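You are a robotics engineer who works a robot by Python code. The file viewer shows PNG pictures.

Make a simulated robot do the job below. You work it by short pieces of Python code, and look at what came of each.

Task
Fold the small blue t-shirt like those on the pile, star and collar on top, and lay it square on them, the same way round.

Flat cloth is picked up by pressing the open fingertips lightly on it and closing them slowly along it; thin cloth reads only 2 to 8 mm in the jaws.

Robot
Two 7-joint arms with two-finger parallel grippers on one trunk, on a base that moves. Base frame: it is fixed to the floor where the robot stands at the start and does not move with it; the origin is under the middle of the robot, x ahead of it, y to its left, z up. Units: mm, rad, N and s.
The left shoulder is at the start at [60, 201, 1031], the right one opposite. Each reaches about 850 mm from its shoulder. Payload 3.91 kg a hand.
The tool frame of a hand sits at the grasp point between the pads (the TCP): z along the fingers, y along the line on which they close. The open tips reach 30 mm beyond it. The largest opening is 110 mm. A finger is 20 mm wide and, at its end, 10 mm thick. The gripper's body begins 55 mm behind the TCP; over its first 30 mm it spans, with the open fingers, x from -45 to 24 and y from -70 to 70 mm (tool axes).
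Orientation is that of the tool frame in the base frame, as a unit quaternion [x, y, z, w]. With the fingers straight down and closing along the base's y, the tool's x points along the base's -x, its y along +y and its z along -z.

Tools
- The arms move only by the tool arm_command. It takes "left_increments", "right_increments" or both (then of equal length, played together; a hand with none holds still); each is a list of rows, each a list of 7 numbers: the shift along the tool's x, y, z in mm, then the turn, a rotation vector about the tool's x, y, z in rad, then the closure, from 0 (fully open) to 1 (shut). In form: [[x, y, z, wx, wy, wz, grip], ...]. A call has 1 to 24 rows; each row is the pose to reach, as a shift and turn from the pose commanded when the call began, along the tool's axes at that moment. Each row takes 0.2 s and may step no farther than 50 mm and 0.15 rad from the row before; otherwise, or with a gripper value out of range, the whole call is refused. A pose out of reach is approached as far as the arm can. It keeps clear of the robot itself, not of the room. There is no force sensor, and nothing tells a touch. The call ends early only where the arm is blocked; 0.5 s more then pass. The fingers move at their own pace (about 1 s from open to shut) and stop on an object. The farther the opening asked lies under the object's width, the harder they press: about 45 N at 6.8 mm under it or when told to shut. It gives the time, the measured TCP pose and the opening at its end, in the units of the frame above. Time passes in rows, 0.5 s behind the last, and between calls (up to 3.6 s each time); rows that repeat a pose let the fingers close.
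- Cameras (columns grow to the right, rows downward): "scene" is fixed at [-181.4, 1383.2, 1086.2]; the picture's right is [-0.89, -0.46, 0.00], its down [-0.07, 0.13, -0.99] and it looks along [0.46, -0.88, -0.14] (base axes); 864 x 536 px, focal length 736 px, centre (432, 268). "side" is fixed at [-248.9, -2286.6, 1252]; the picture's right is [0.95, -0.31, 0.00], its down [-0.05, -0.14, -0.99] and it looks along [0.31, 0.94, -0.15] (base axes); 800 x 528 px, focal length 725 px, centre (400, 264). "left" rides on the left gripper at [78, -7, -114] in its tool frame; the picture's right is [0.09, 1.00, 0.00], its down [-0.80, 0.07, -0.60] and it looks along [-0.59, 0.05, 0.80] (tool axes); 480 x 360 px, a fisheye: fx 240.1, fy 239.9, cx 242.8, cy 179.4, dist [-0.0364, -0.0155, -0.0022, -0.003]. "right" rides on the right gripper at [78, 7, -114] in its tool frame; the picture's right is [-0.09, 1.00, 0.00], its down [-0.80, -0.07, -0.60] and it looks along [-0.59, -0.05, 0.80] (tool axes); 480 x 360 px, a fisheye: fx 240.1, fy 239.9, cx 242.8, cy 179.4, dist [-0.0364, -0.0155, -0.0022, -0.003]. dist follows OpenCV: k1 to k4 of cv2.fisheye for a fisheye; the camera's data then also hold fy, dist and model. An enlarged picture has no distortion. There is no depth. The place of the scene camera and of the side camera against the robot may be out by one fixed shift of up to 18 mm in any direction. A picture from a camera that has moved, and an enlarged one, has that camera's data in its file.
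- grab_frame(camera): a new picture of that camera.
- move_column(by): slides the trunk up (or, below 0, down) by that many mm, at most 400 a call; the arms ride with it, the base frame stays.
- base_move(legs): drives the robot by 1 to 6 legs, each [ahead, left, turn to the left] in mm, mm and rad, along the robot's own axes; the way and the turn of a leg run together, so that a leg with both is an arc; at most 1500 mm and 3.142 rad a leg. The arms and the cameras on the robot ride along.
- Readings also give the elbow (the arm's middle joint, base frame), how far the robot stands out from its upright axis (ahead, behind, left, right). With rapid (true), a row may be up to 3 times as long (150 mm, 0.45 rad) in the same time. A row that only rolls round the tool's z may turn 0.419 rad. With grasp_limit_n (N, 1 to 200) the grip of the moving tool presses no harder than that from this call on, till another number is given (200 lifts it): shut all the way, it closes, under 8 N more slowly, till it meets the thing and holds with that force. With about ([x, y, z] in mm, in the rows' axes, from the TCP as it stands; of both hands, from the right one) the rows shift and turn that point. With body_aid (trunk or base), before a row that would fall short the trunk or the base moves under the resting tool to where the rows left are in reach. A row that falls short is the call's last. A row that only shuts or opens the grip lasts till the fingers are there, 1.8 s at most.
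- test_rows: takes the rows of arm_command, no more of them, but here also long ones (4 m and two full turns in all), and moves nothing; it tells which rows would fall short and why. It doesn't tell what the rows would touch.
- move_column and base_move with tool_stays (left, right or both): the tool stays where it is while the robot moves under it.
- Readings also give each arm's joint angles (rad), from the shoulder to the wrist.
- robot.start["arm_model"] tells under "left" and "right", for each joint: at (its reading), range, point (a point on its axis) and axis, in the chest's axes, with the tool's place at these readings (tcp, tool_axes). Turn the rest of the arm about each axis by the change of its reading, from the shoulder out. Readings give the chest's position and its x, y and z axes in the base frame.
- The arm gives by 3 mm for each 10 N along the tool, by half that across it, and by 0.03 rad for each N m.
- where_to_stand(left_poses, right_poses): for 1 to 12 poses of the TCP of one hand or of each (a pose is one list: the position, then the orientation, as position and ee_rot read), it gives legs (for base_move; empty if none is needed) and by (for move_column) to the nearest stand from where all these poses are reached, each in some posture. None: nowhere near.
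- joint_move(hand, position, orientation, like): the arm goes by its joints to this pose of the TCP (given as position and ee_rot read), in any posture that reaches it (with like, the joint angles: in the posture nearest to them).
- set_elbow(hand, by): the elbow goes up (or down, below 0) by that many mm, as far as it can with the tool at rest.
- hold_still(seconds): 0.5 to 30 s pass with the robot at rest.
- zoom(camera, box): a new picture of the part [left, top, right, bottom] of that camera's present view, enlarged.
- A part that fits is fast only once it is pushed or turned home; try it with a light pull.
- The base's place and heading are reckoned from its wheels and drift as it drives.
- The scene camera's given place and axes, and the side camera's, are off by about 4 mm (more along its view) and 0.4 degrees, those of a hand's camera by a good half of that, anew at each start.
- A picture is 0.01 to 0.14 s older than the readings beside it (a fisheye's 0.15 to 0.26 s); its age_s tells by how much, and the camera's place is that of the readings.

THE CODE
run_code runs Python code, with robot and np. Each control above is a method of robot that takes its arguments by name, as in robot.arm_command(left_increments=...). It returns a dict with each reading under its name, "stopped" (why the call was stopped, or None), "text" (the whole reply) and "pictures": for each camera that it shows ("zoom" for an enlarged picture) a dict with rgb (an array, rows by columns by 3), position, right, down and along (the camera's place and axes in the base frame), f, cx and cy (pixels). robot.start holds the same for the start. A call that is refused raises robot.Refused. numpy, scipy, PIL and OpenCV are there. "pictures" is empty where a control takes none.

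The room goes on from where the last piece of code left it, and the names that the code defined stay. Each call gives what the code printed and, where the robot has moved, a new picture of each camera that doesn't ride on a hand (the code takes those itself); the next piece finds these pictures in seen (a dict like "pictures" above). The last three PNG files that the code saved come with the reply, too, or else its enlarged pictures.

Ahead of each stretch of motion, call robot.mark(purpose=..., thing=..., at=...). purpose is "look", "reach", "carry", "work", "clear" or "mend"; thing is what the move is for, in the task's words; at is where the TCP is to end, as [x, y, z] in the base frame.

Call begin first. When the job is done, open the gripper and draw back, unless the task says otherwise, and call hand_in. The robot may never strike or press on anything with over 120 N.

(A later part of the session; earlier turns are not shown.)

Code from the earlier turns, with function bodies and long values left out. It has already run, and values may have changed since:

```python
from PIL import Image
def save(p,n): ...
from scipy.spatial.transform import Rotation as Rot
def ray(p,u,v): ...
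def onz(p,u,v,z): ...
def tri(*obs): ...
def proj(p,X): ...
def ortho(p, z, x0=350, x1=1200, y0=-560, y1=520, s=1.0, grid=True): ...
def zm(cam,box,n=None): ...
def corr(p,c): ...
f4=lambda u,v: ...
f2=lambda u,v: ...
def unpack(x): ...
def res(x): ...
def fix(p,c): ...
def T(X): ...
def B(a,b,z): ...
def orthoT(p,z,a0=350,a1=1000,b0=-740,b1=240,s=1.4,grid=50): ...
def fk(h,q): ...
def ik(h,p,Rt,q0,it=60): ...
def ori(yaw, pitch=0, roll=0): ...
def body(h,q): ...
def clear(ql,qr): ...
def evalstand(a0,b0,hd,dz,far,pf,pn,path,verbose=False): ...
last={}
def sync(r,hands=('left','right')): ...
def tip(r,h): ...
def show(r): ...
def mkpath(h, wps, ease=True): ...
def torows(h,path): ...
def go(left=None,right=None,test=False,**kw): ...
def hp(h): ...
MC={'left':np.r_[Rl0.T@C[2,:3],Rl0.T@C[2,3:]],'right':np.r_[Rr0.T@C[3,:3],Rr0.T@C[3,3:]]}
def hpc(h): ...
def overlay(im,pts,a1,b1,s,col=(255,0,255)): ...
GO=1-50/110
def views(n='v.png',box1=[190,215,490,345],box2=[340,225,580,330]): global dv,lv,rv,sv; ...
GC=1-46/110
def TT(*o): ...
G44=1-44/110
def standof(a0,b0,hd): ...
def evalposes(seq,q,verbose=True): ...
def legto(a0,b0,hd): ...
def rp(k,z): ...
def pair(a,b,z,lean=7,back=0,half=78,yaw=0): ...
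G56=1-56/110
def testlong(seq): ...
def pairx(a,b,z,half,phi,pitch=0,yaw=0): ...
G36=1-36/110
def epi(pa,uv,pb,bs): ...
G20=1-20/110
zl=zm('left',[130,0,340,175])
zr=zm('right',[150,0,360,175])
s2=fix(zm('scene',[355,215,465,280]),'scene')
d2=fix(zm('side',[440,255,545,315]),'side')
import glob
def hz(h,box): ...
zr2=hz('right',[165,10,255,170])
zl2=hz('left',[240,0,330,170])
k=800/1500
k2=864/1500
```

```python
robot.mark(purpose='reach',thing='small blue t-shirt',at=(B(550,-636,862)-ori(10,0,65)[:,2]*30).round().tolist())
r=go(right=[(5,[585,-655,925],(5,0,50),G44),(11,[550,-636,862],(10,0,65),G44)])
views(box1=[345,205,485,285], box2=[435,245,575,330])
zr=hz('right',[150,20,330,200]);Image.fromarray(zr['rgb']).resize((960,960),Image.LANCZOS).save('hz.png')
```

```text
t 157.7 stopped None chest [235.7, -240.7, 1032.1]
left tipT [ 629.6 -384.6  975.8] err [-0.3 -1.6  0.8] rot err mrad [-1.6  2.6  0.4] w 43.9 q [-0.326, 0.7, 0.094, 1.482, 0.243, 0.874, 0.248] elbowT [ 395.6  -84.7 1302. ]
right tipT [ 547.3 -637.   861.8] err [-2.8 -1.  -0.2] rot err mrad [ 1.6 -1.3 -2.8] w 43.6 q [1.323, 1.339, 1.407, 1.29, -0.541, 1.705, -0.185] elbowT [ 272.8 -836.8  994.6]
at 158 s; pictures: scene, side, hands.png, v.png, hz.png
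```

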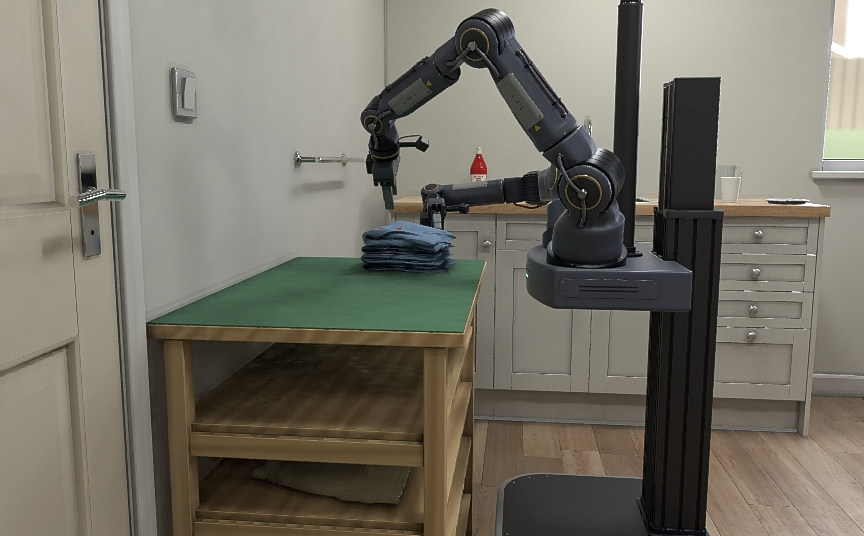

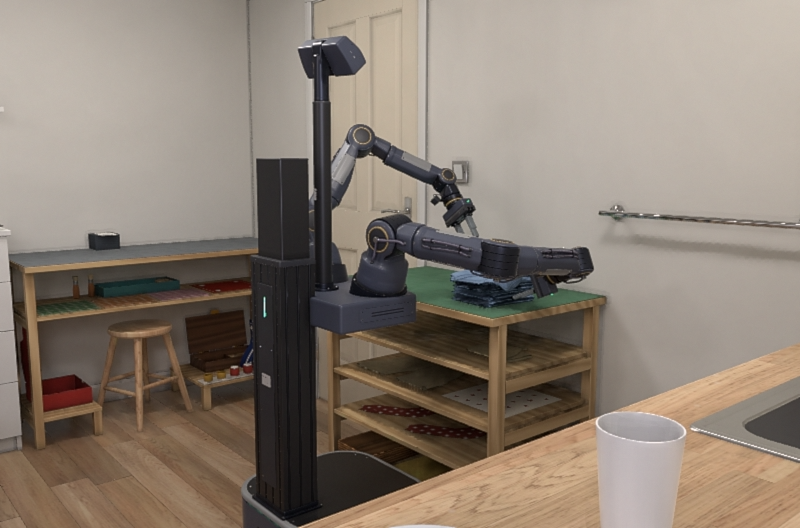

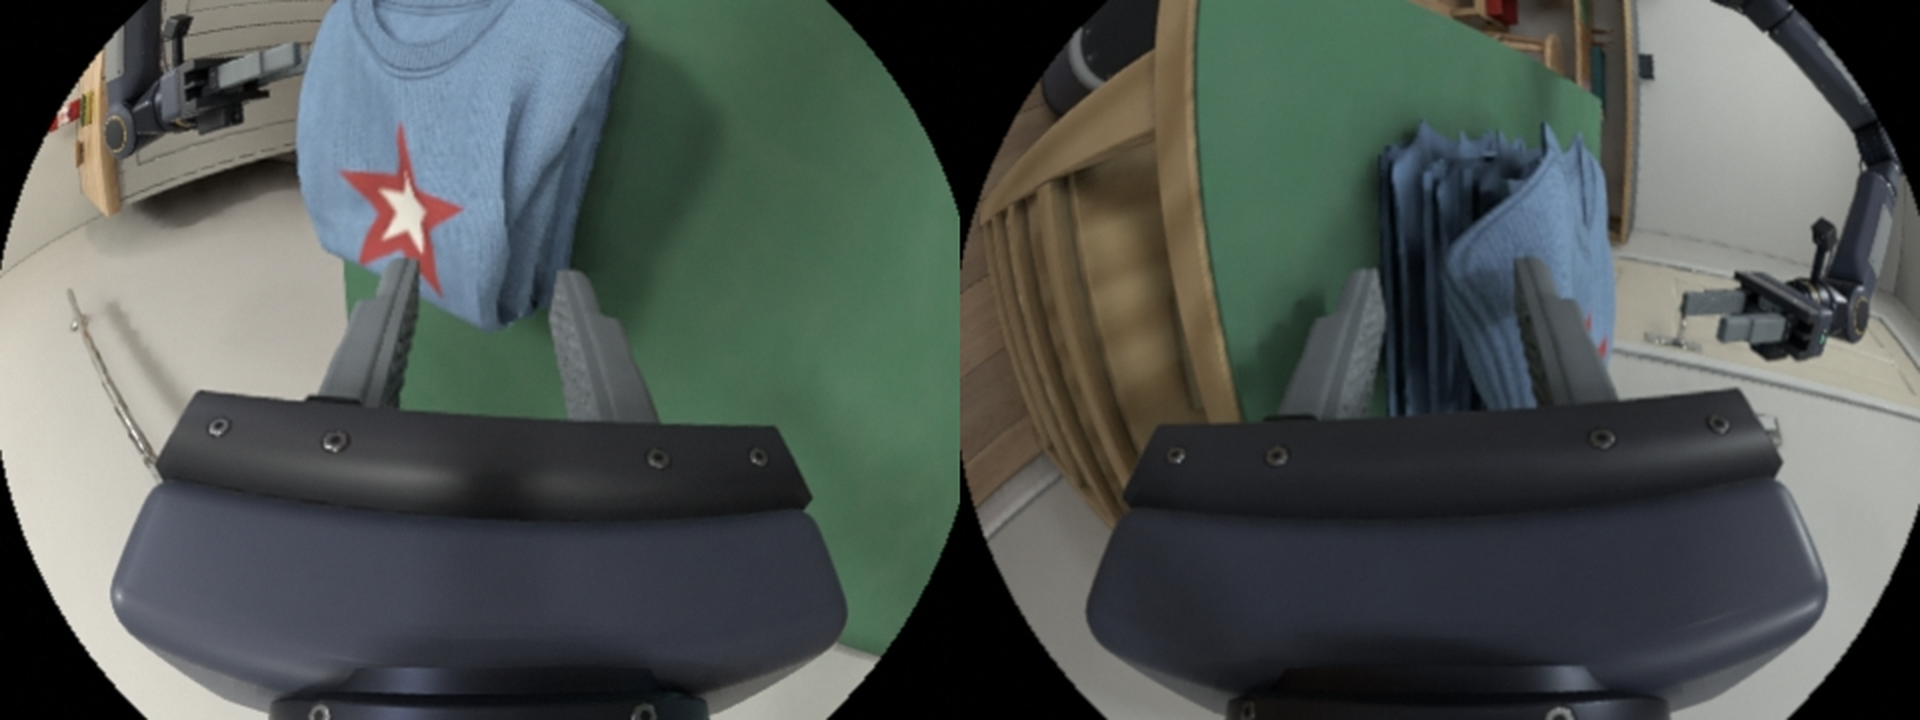

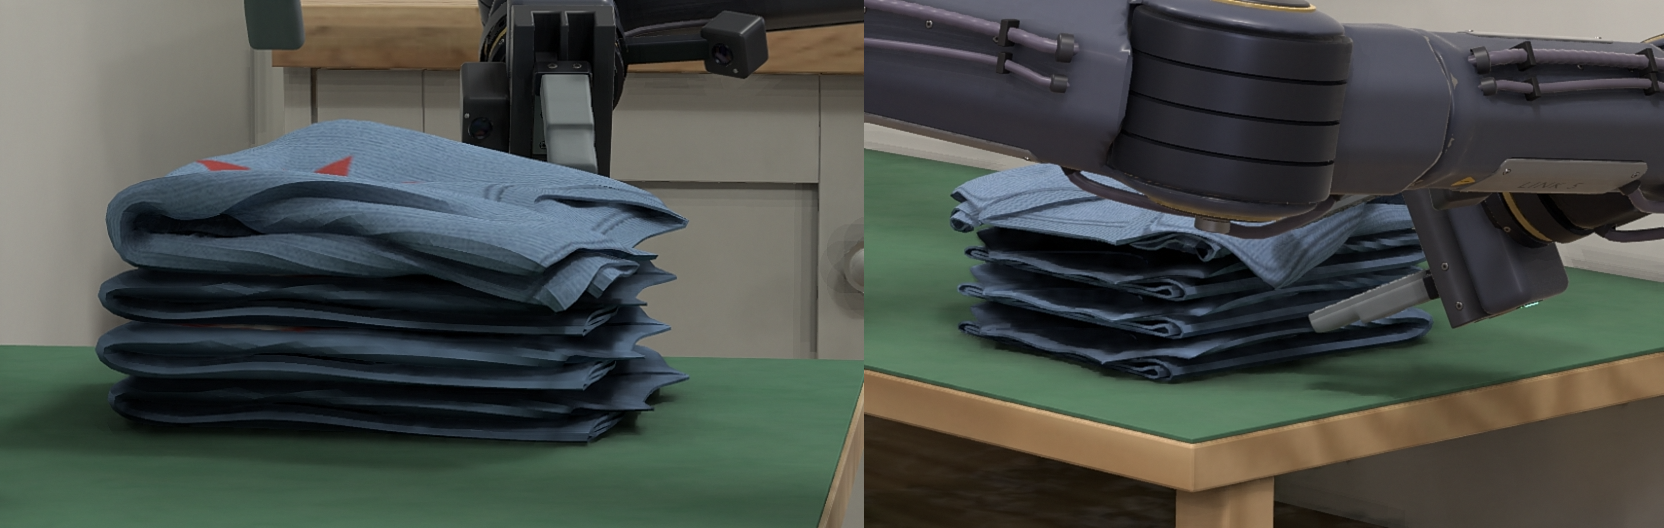

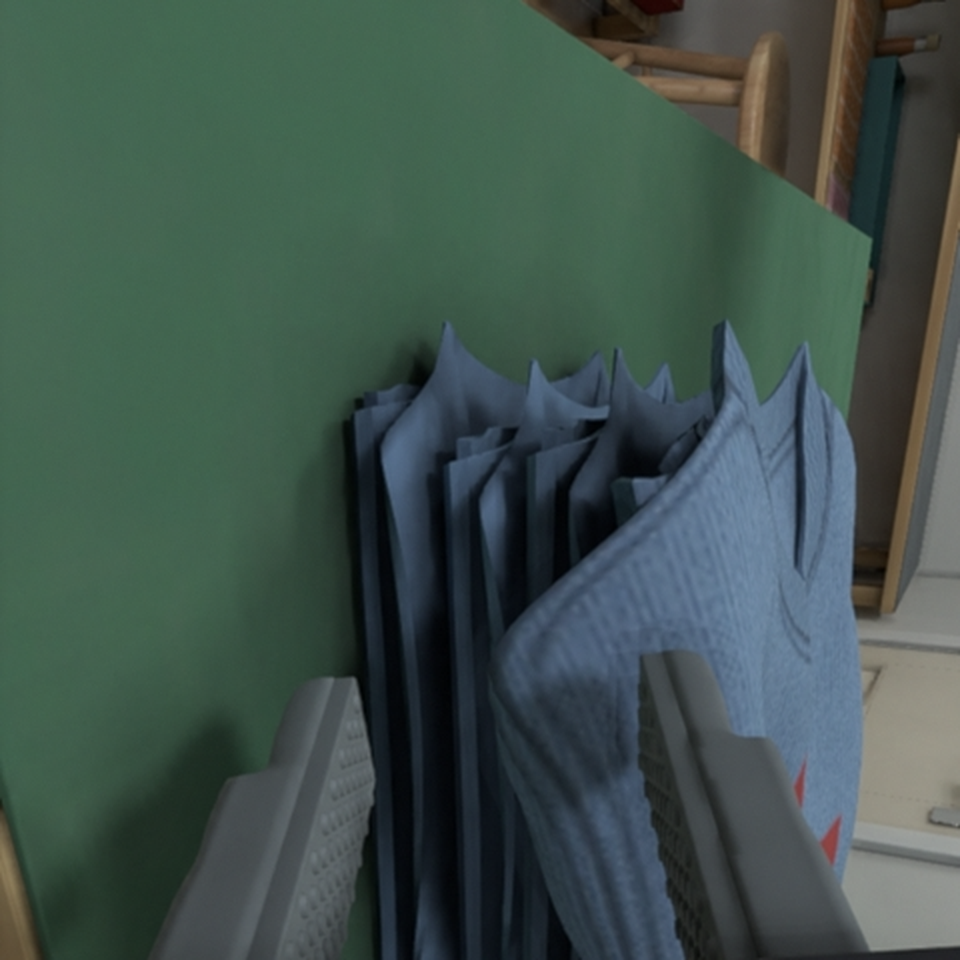

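```python
print('C',TT((zr,493/2,668/2),(d2,955*k,595*k)),TT((zr,493/2,668/2),(zr2,(1288-960)/2,205/2)))
print('hem corner R',TT((zr,614/2,482/2),(d2,785*k,520*k)))
print('pile3 corner',TT((zr,530/2,458/2),(d2,728*k,612*k)))
print('pile2 corner',TT((zr,447/2,463/2),(d2,718*k,708*k)))
print('pile1 corner',TT((zr,356/2,410/2),(d2,695*k,815*k)))
print('pile3 shoulder',TT((zr,571/2,492/2),(d2,776*k,556*k)))
print('collar tip',TT((zr,724/2,320/2),(d2,562*k,478*k)))
print('cam',T(zr['position']))
zr3=hz('right',[205,70,305,210]);Image.fromarray(zr3['rgb']).resize((1100,1100),Image.LANCZOS).rotate(90).save('hz.png')
```

```text
C (array([ 545.3, -611.9,  848.3]), [0.1, 0.1]) (array([ 544.2, -618.7,  851.3]), [1.1, 1.1])
hem corner R (array([ 513.4, -593.3,  864.8]), [0.2, 0.2])
pile3 corner (array([ 510.8, -580.6,  843.2]), [1.0, 1.0])
pile2 corner (array([ 512.6, -576.7,  822. ]), [1.0, 1.0])
pile1 corner (array([ 502.4, -580. ,  801.5]), [0.5, 0.5])
pile3 shoulder (array([ 515.9, -589.1,  855.6]), [1.0, 1.0])
collar tip (array([ 486.8, -554.4,  872.3]), [0.6, 0.6])
cam [ 492.1 -775.4  928. ]
at 158 s; pictures: hz.png
```

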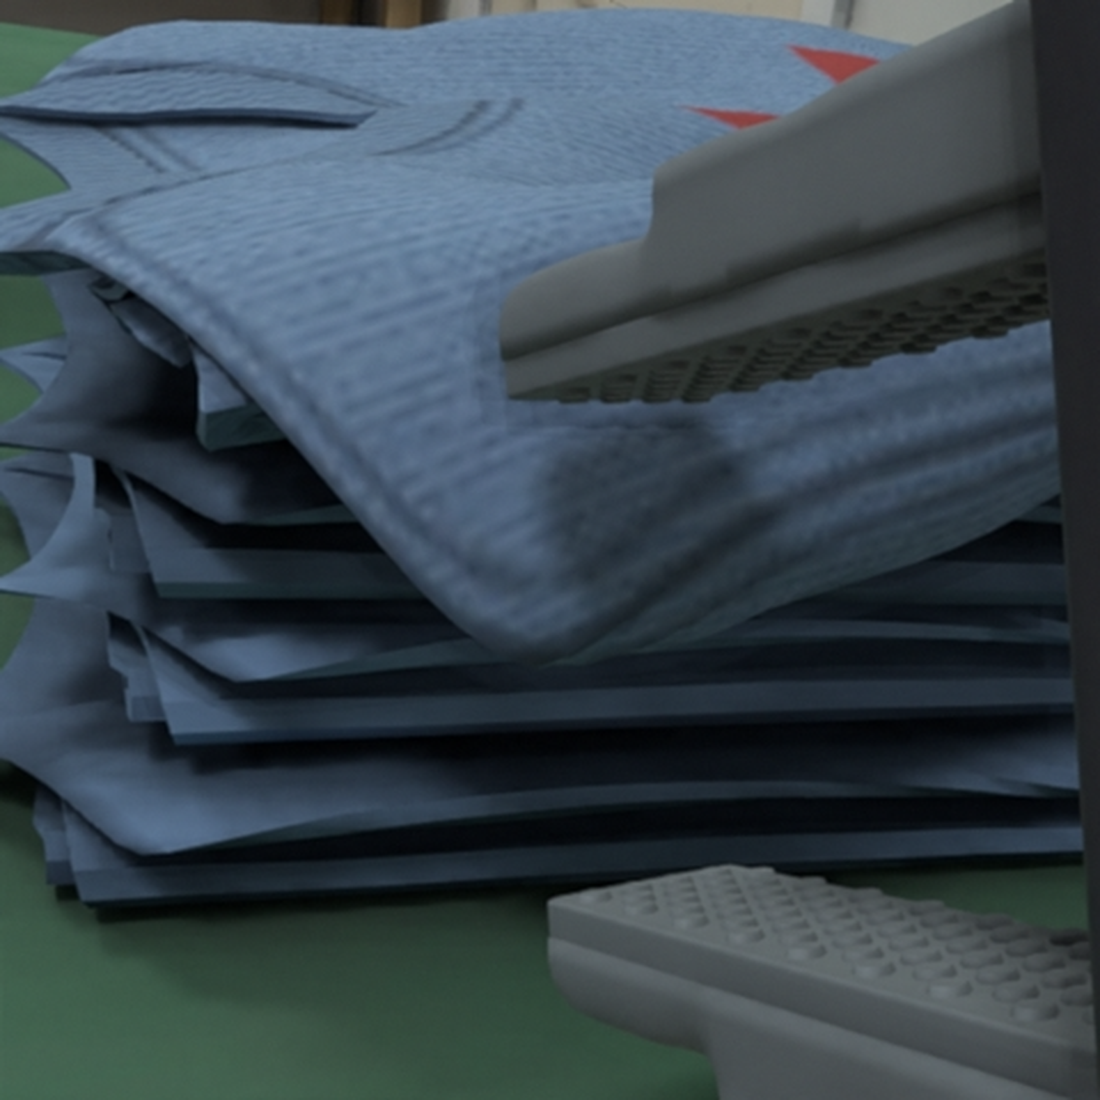

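```python
robot.mark(purpose='reach',thing='small blue t-shirt',at=(B(556,-600,881)-ori(10,0,75)[:,2]*30).round().tolist())
r=go(right=[(2,[553,-622,867],(10,0,69),G56),(5,[557,-598,868],(10,0,73),G56),(8,[557,-598,874],(10,0,75),0.76),(11,[556,-600,881],(10,0,75),1.0),(13,[556,-600,881],(10,0,75),1.0)])
views(box1=[345,205,485,285], box2=[435,245,575,330])
zr3=hz('right',[205,70,305,210]);Image.fromarray(zr3['rgb']).resize((1000,1000),Image.LANCZOS).rotate(90).save('hz.png')
```

```text
t 160.3 stopped None chest [235.7, -240.6, 1032.6]
left tipT [ 629.6 -384.6  975.7] err [-0.3 -1.6  0.7] rot err mrad [-1.6  2.6  0.4] w 43.9 q [-0.326, 0.7, 0.094, 1.482, 0.243, 0.874, 0.248] elbowT [ 395.6  -84.7 1302. ]
right tipT [ 554.8 -600.   879.5] err [-1.3 -0.  -1.6] rot err mrad [ 4.8 -2.3 -1.1] w 8.6 q [1.295, 1.421, 1.433, 1.3, -0.443, 1.695, -0.133] elbowT [ 281.4 -828.6  971.2]
at 160 s; pictures: scene, side, hands.png, v.png, hz.png
```

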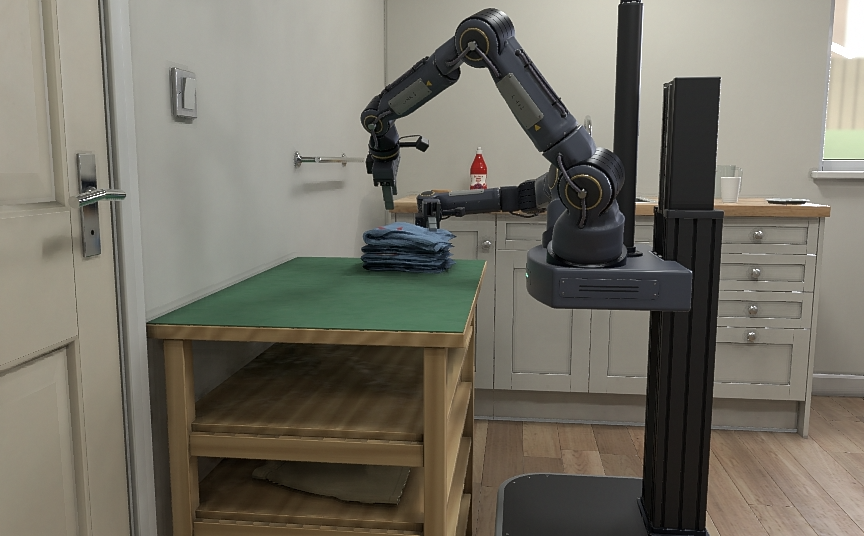

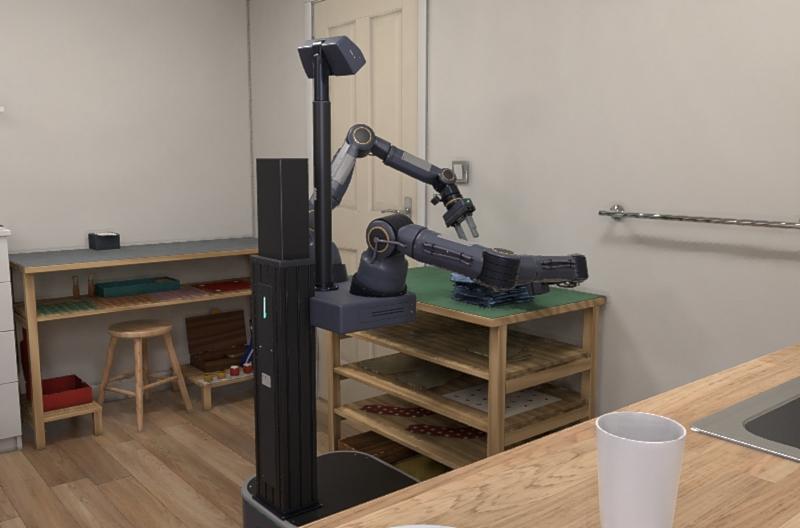

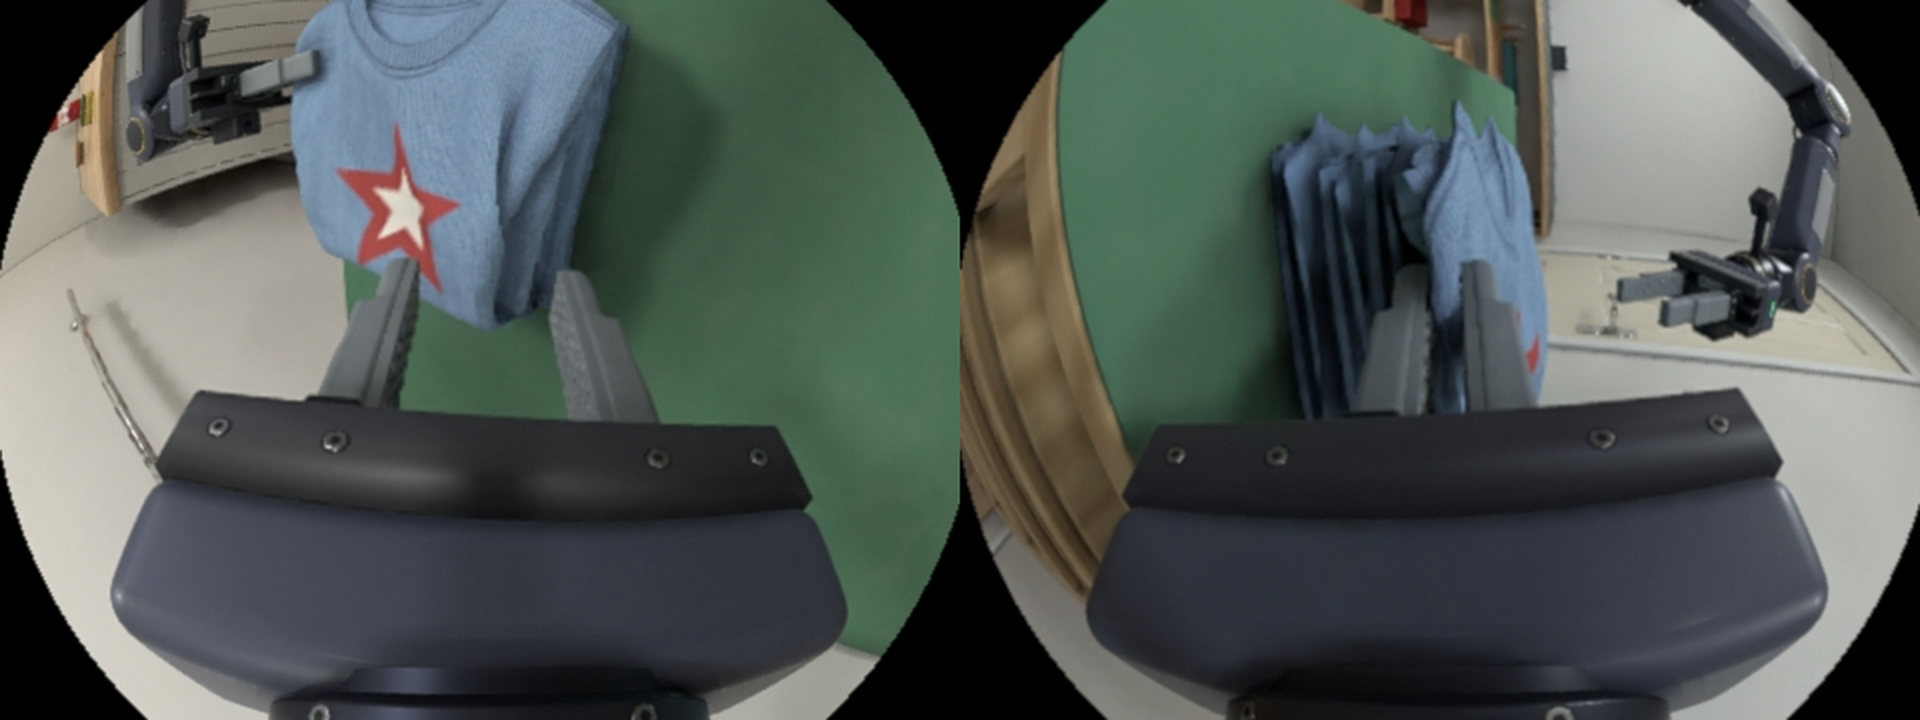

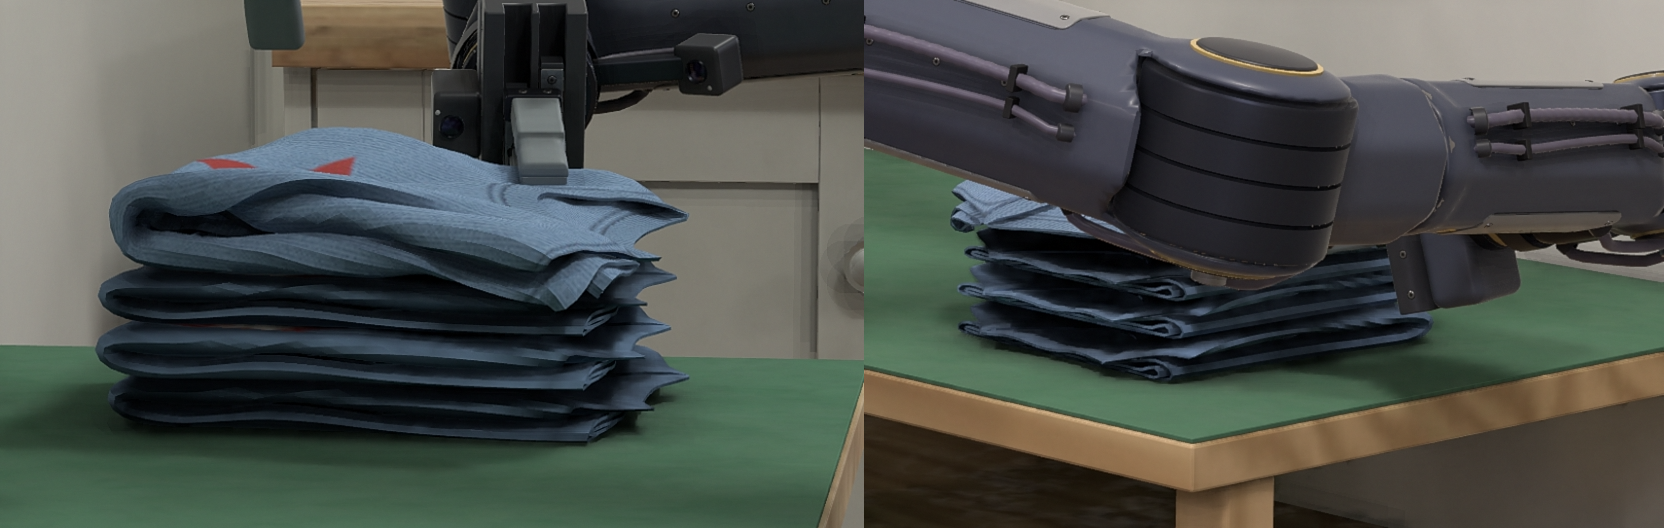

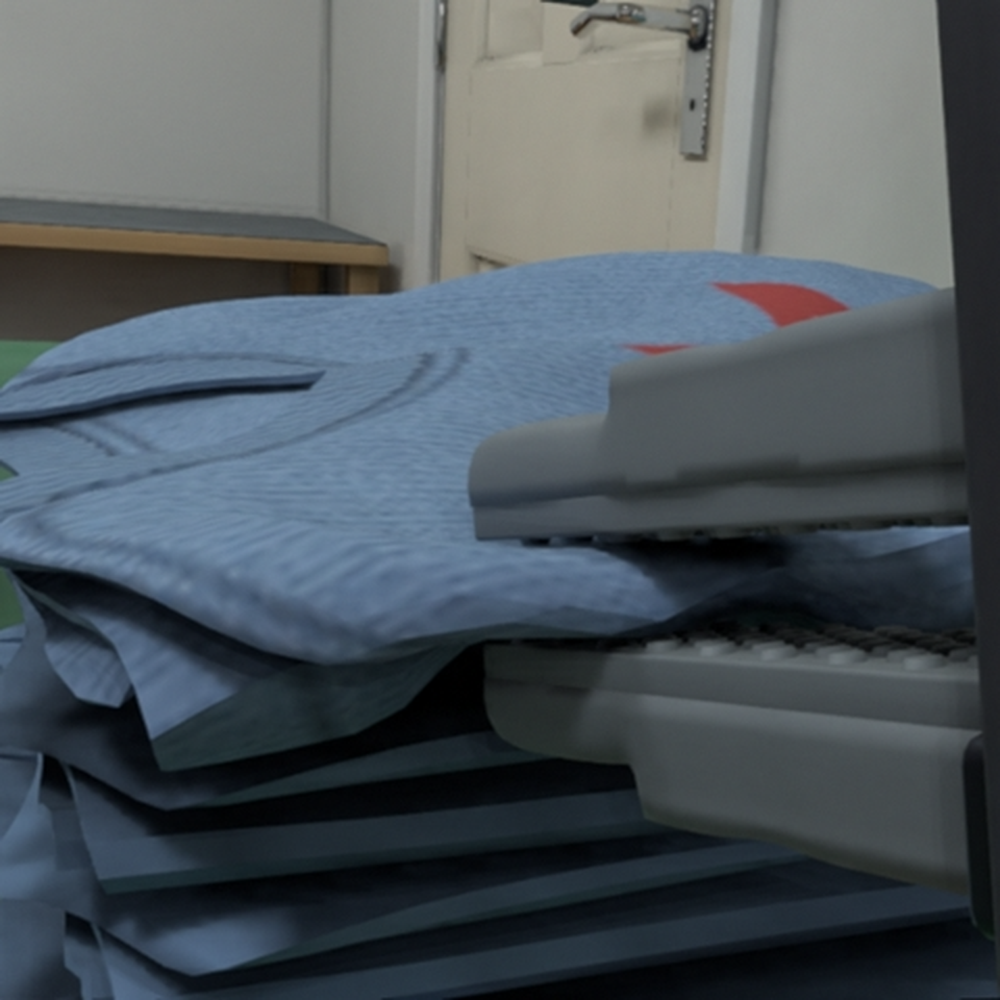

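```python
za=hz('right',[205,65,260,165]);Image.fromarray(np.clip(za['rgb'].astype(float)*1.6,0,255).astype(np.uint8)).resize((1100,1100),Image.LANCZOS).rotate(90).save('hz.png')
zb=hz('left',[120,0,210,90]);Image.fromarray(zb['rgb']).resize((900,900),Image.LANCZOS).save('hz2.png')
d3=fix(zm('side',[470,270,540,312]),'side');Image.fromarray(np.clip(d3['rgb'].astype(float)*1.8,0,255).astype(np.uint8)).resize((1200,792),Image.LANCZOS).save('d2.png')
```

```text
at 160 s; pictures: hz.png, hz2.png, d2.png
```

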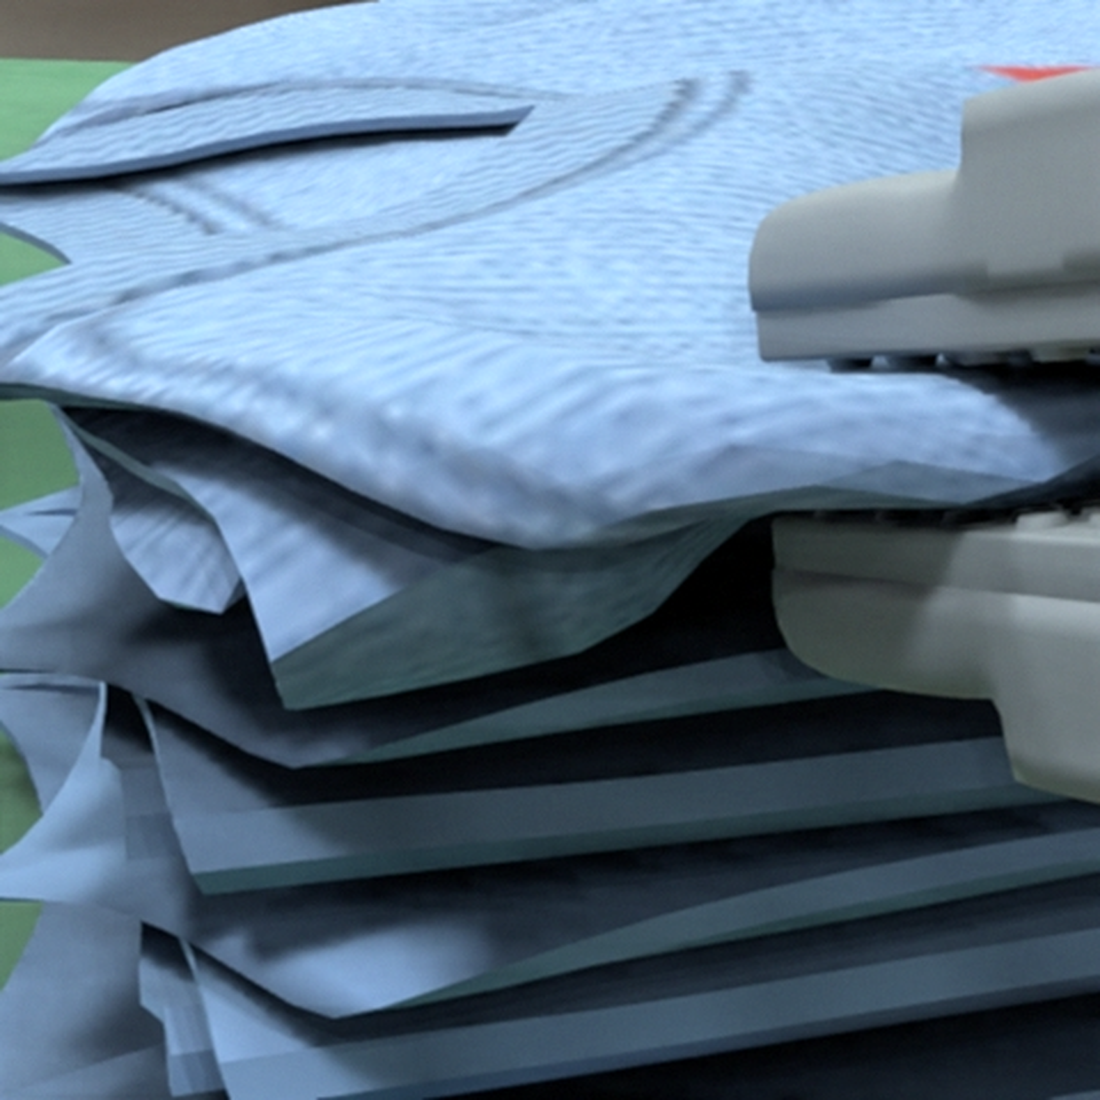

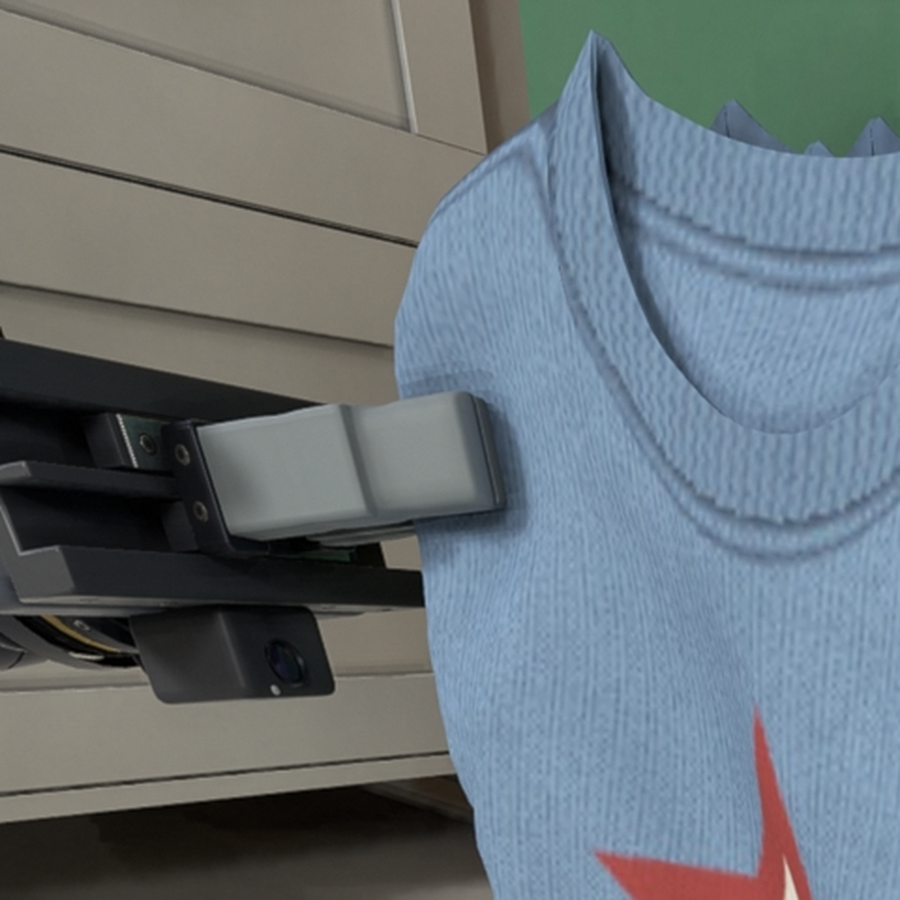

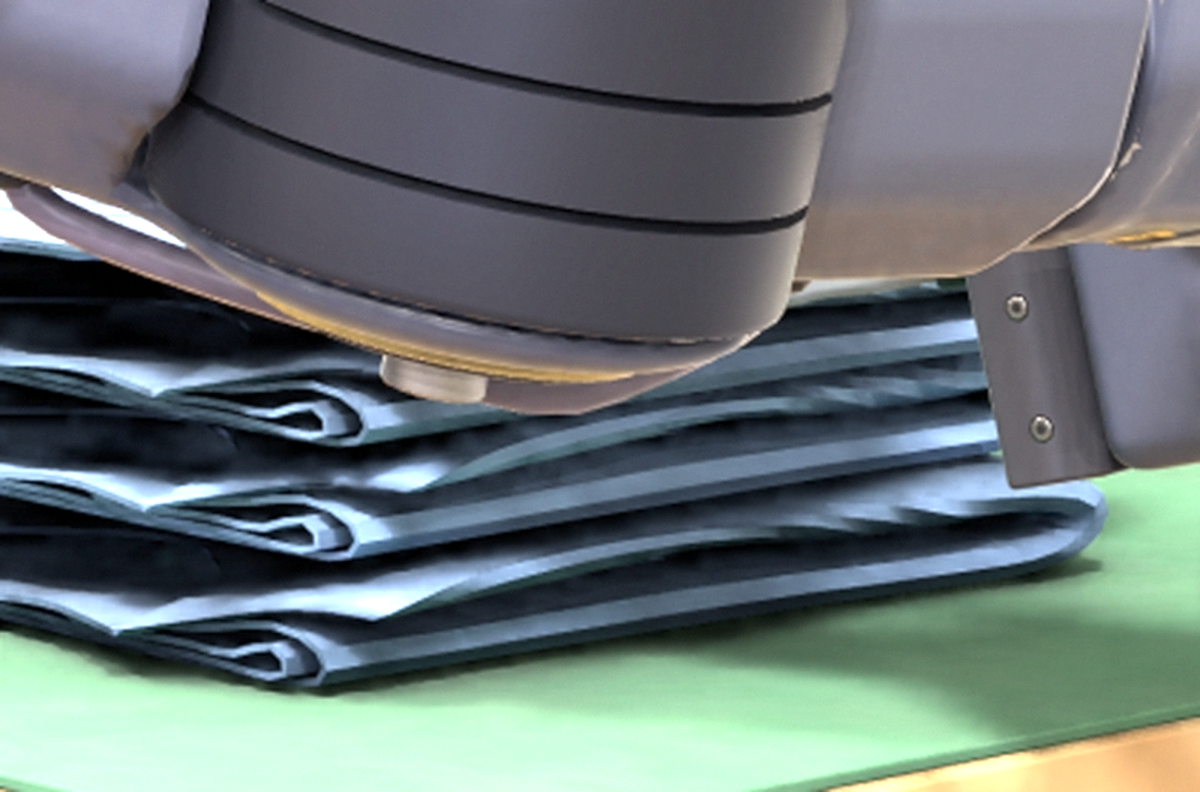

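```python
robot.mark(purpose='work',thing='small blue t-shirt',at=(B(554,-555,889)-ori(-10,0,75)[:,2]*30).round().tolist())
r=go(right=[(4,[555,-582,894],(2,0,75),1.0),(9,[554,-555,889],(-10,0,75),1.0)])
views(box1=[345,205,485,285], box2=[435,245,575,330])
zr3=hz('right',[195,60,315,210]);Image.fromarray(zr3['rgb']).resize((1000,1000),Image.LANCZOS).rotate(90).save('hz.png')
```

```text
t 162.6 stopped None chest [235.5, -241.0, 1029.5]
left tipT [ 629.6 -384.6  975.7] err [-0.3 -1.6  0.7] rot err mrad [-1.6  2.6  0.4] w 43.9 q [-0.328, 0.698, 0.094, 1.478, 0.241, 0.881, 0.251] elbowT [ 397.5  -87.9 1301.7]
right tipT [ 551.4 -557.1  889. ] err [-2.7 -2.1 -0.1] rot err mrad [ 2.9 -4.3 -2. ] w 8.6 q [1.525, 1.4, 1.464, 1.717, -0.447, 1.183, 0.033] elbowT [ 205.3 -840.9  969. ]
at 163 s; pictures: scene, side, hands.png, v.png, hz.png
```

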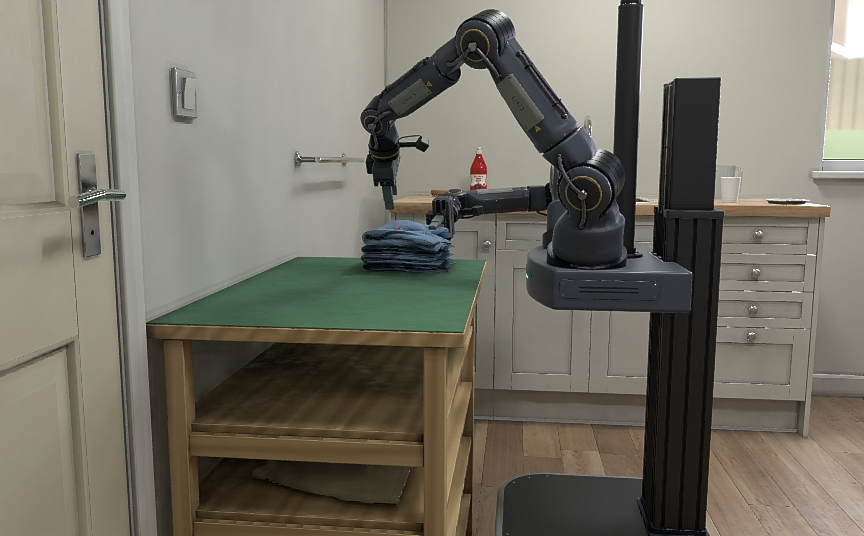

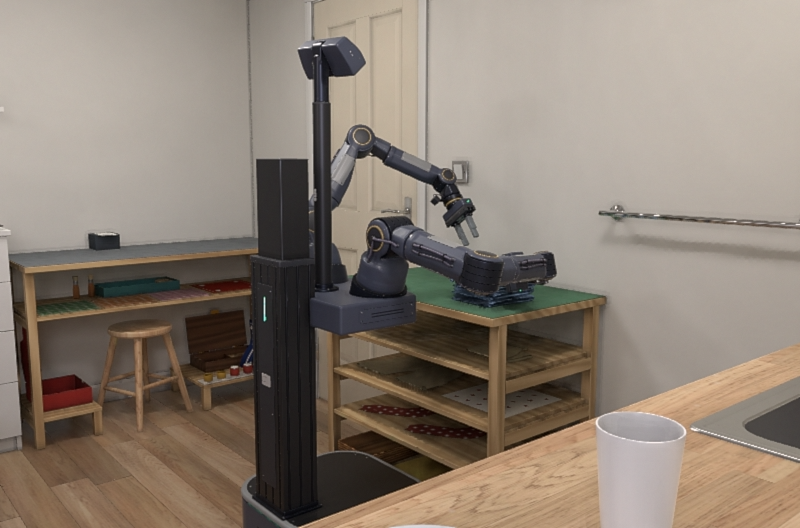

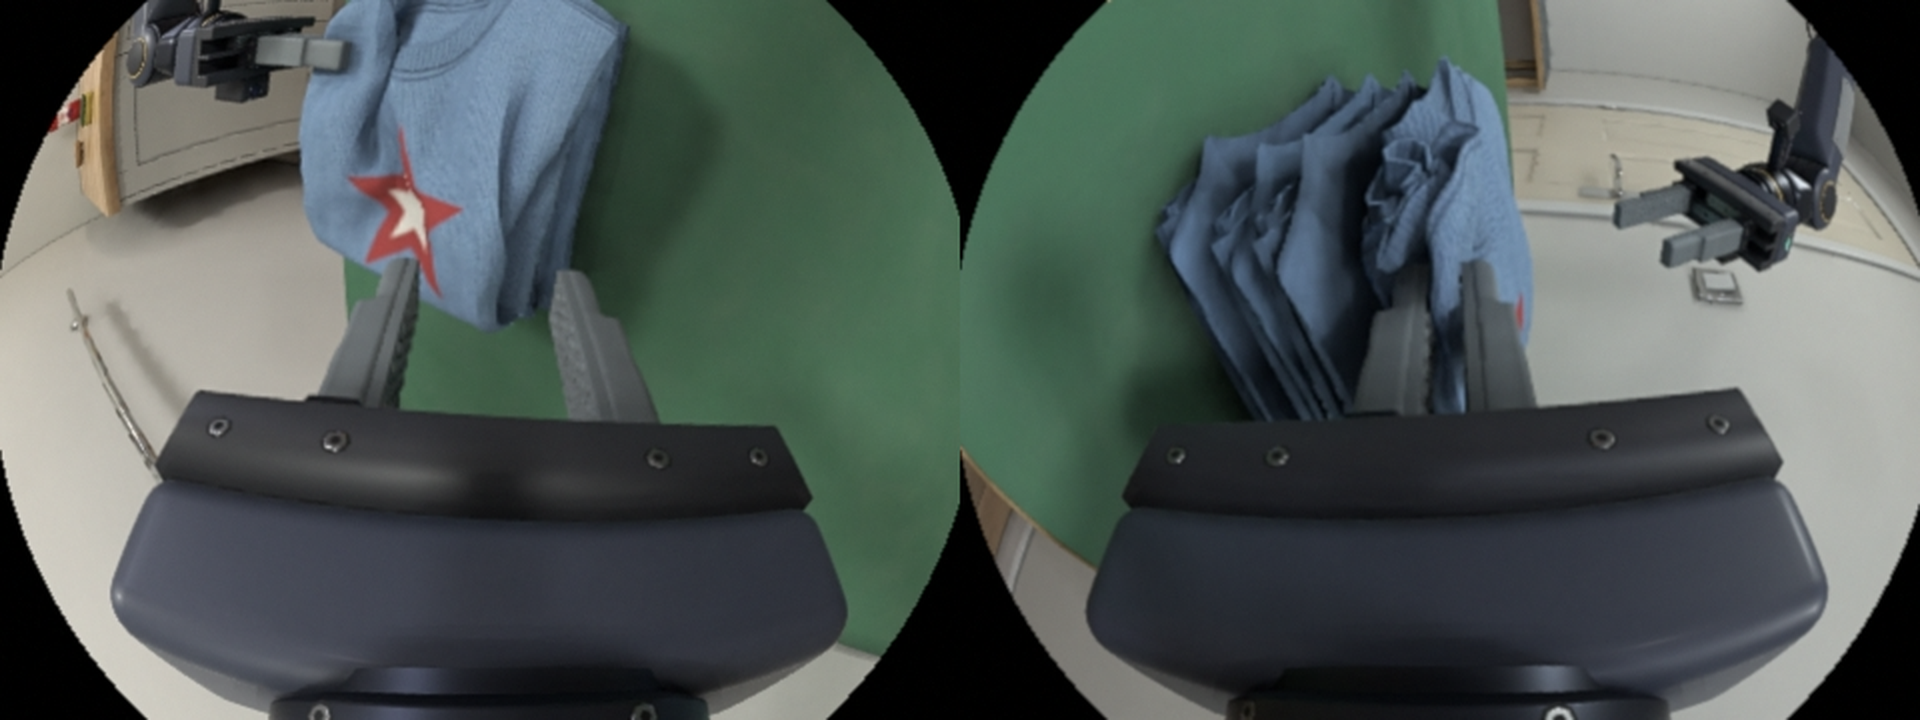

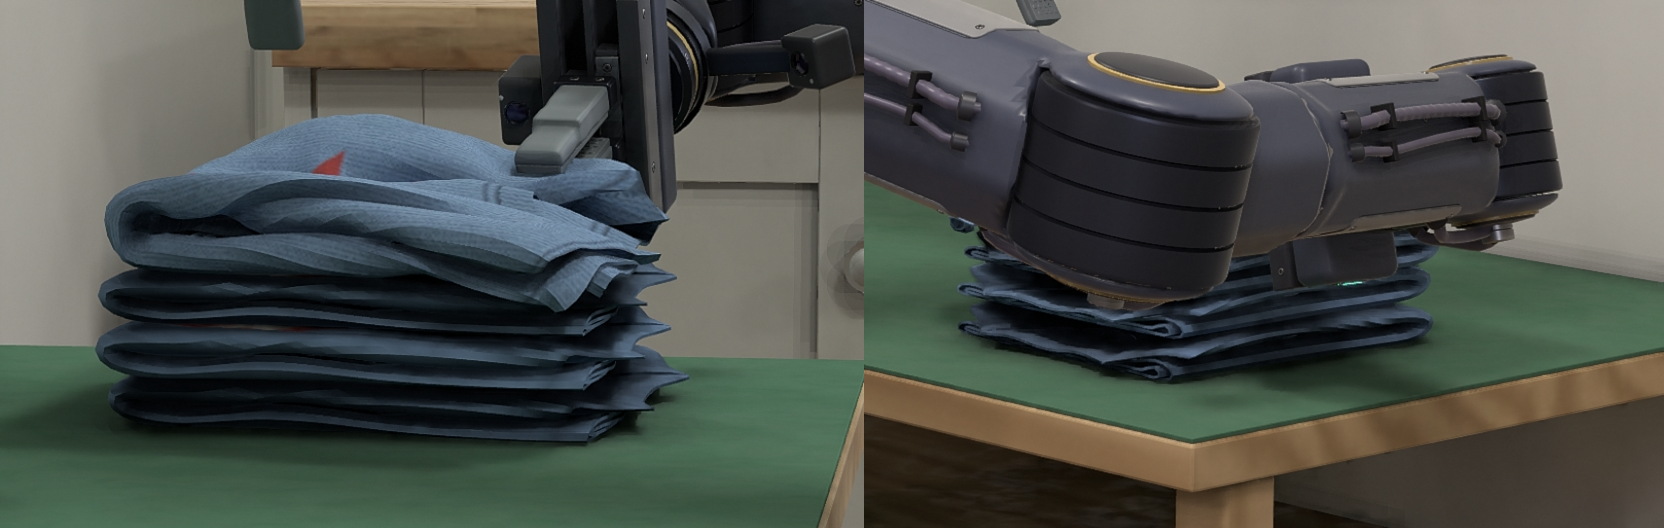

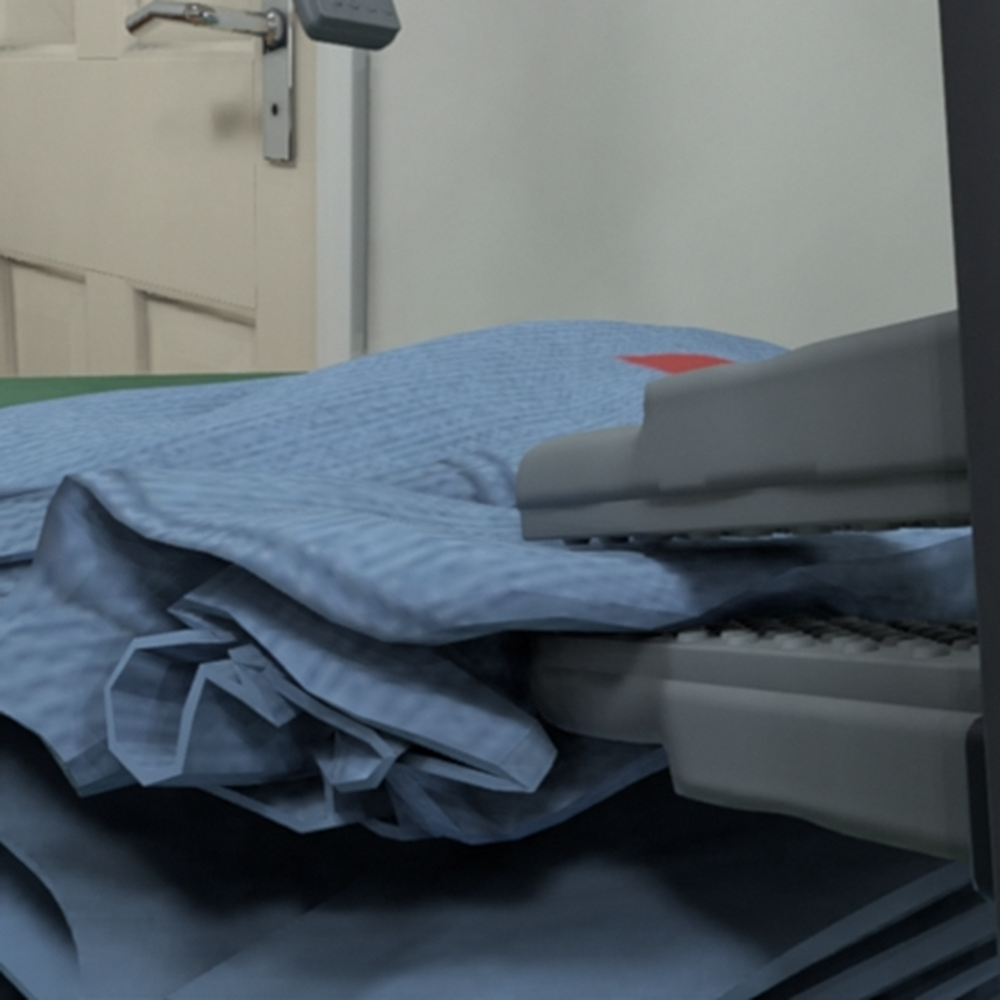

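```python
zl=hz('left',[130,0,340,175]); Image.fromarray(zl['rgb']).resize((1000,1000),Image.LANCZOS).save('hz.png')
zr=hz('right',[90,10,300,210]); Image.fromarray(np.clip(zr['rgb']*1.4,0,255).astype(np.uint8)).resize((1100,1100),Image.LANCZOS).rotate(90).save('hz2.png')
```

```text
at 163 s; pictures: hz.png, hz2.png
```

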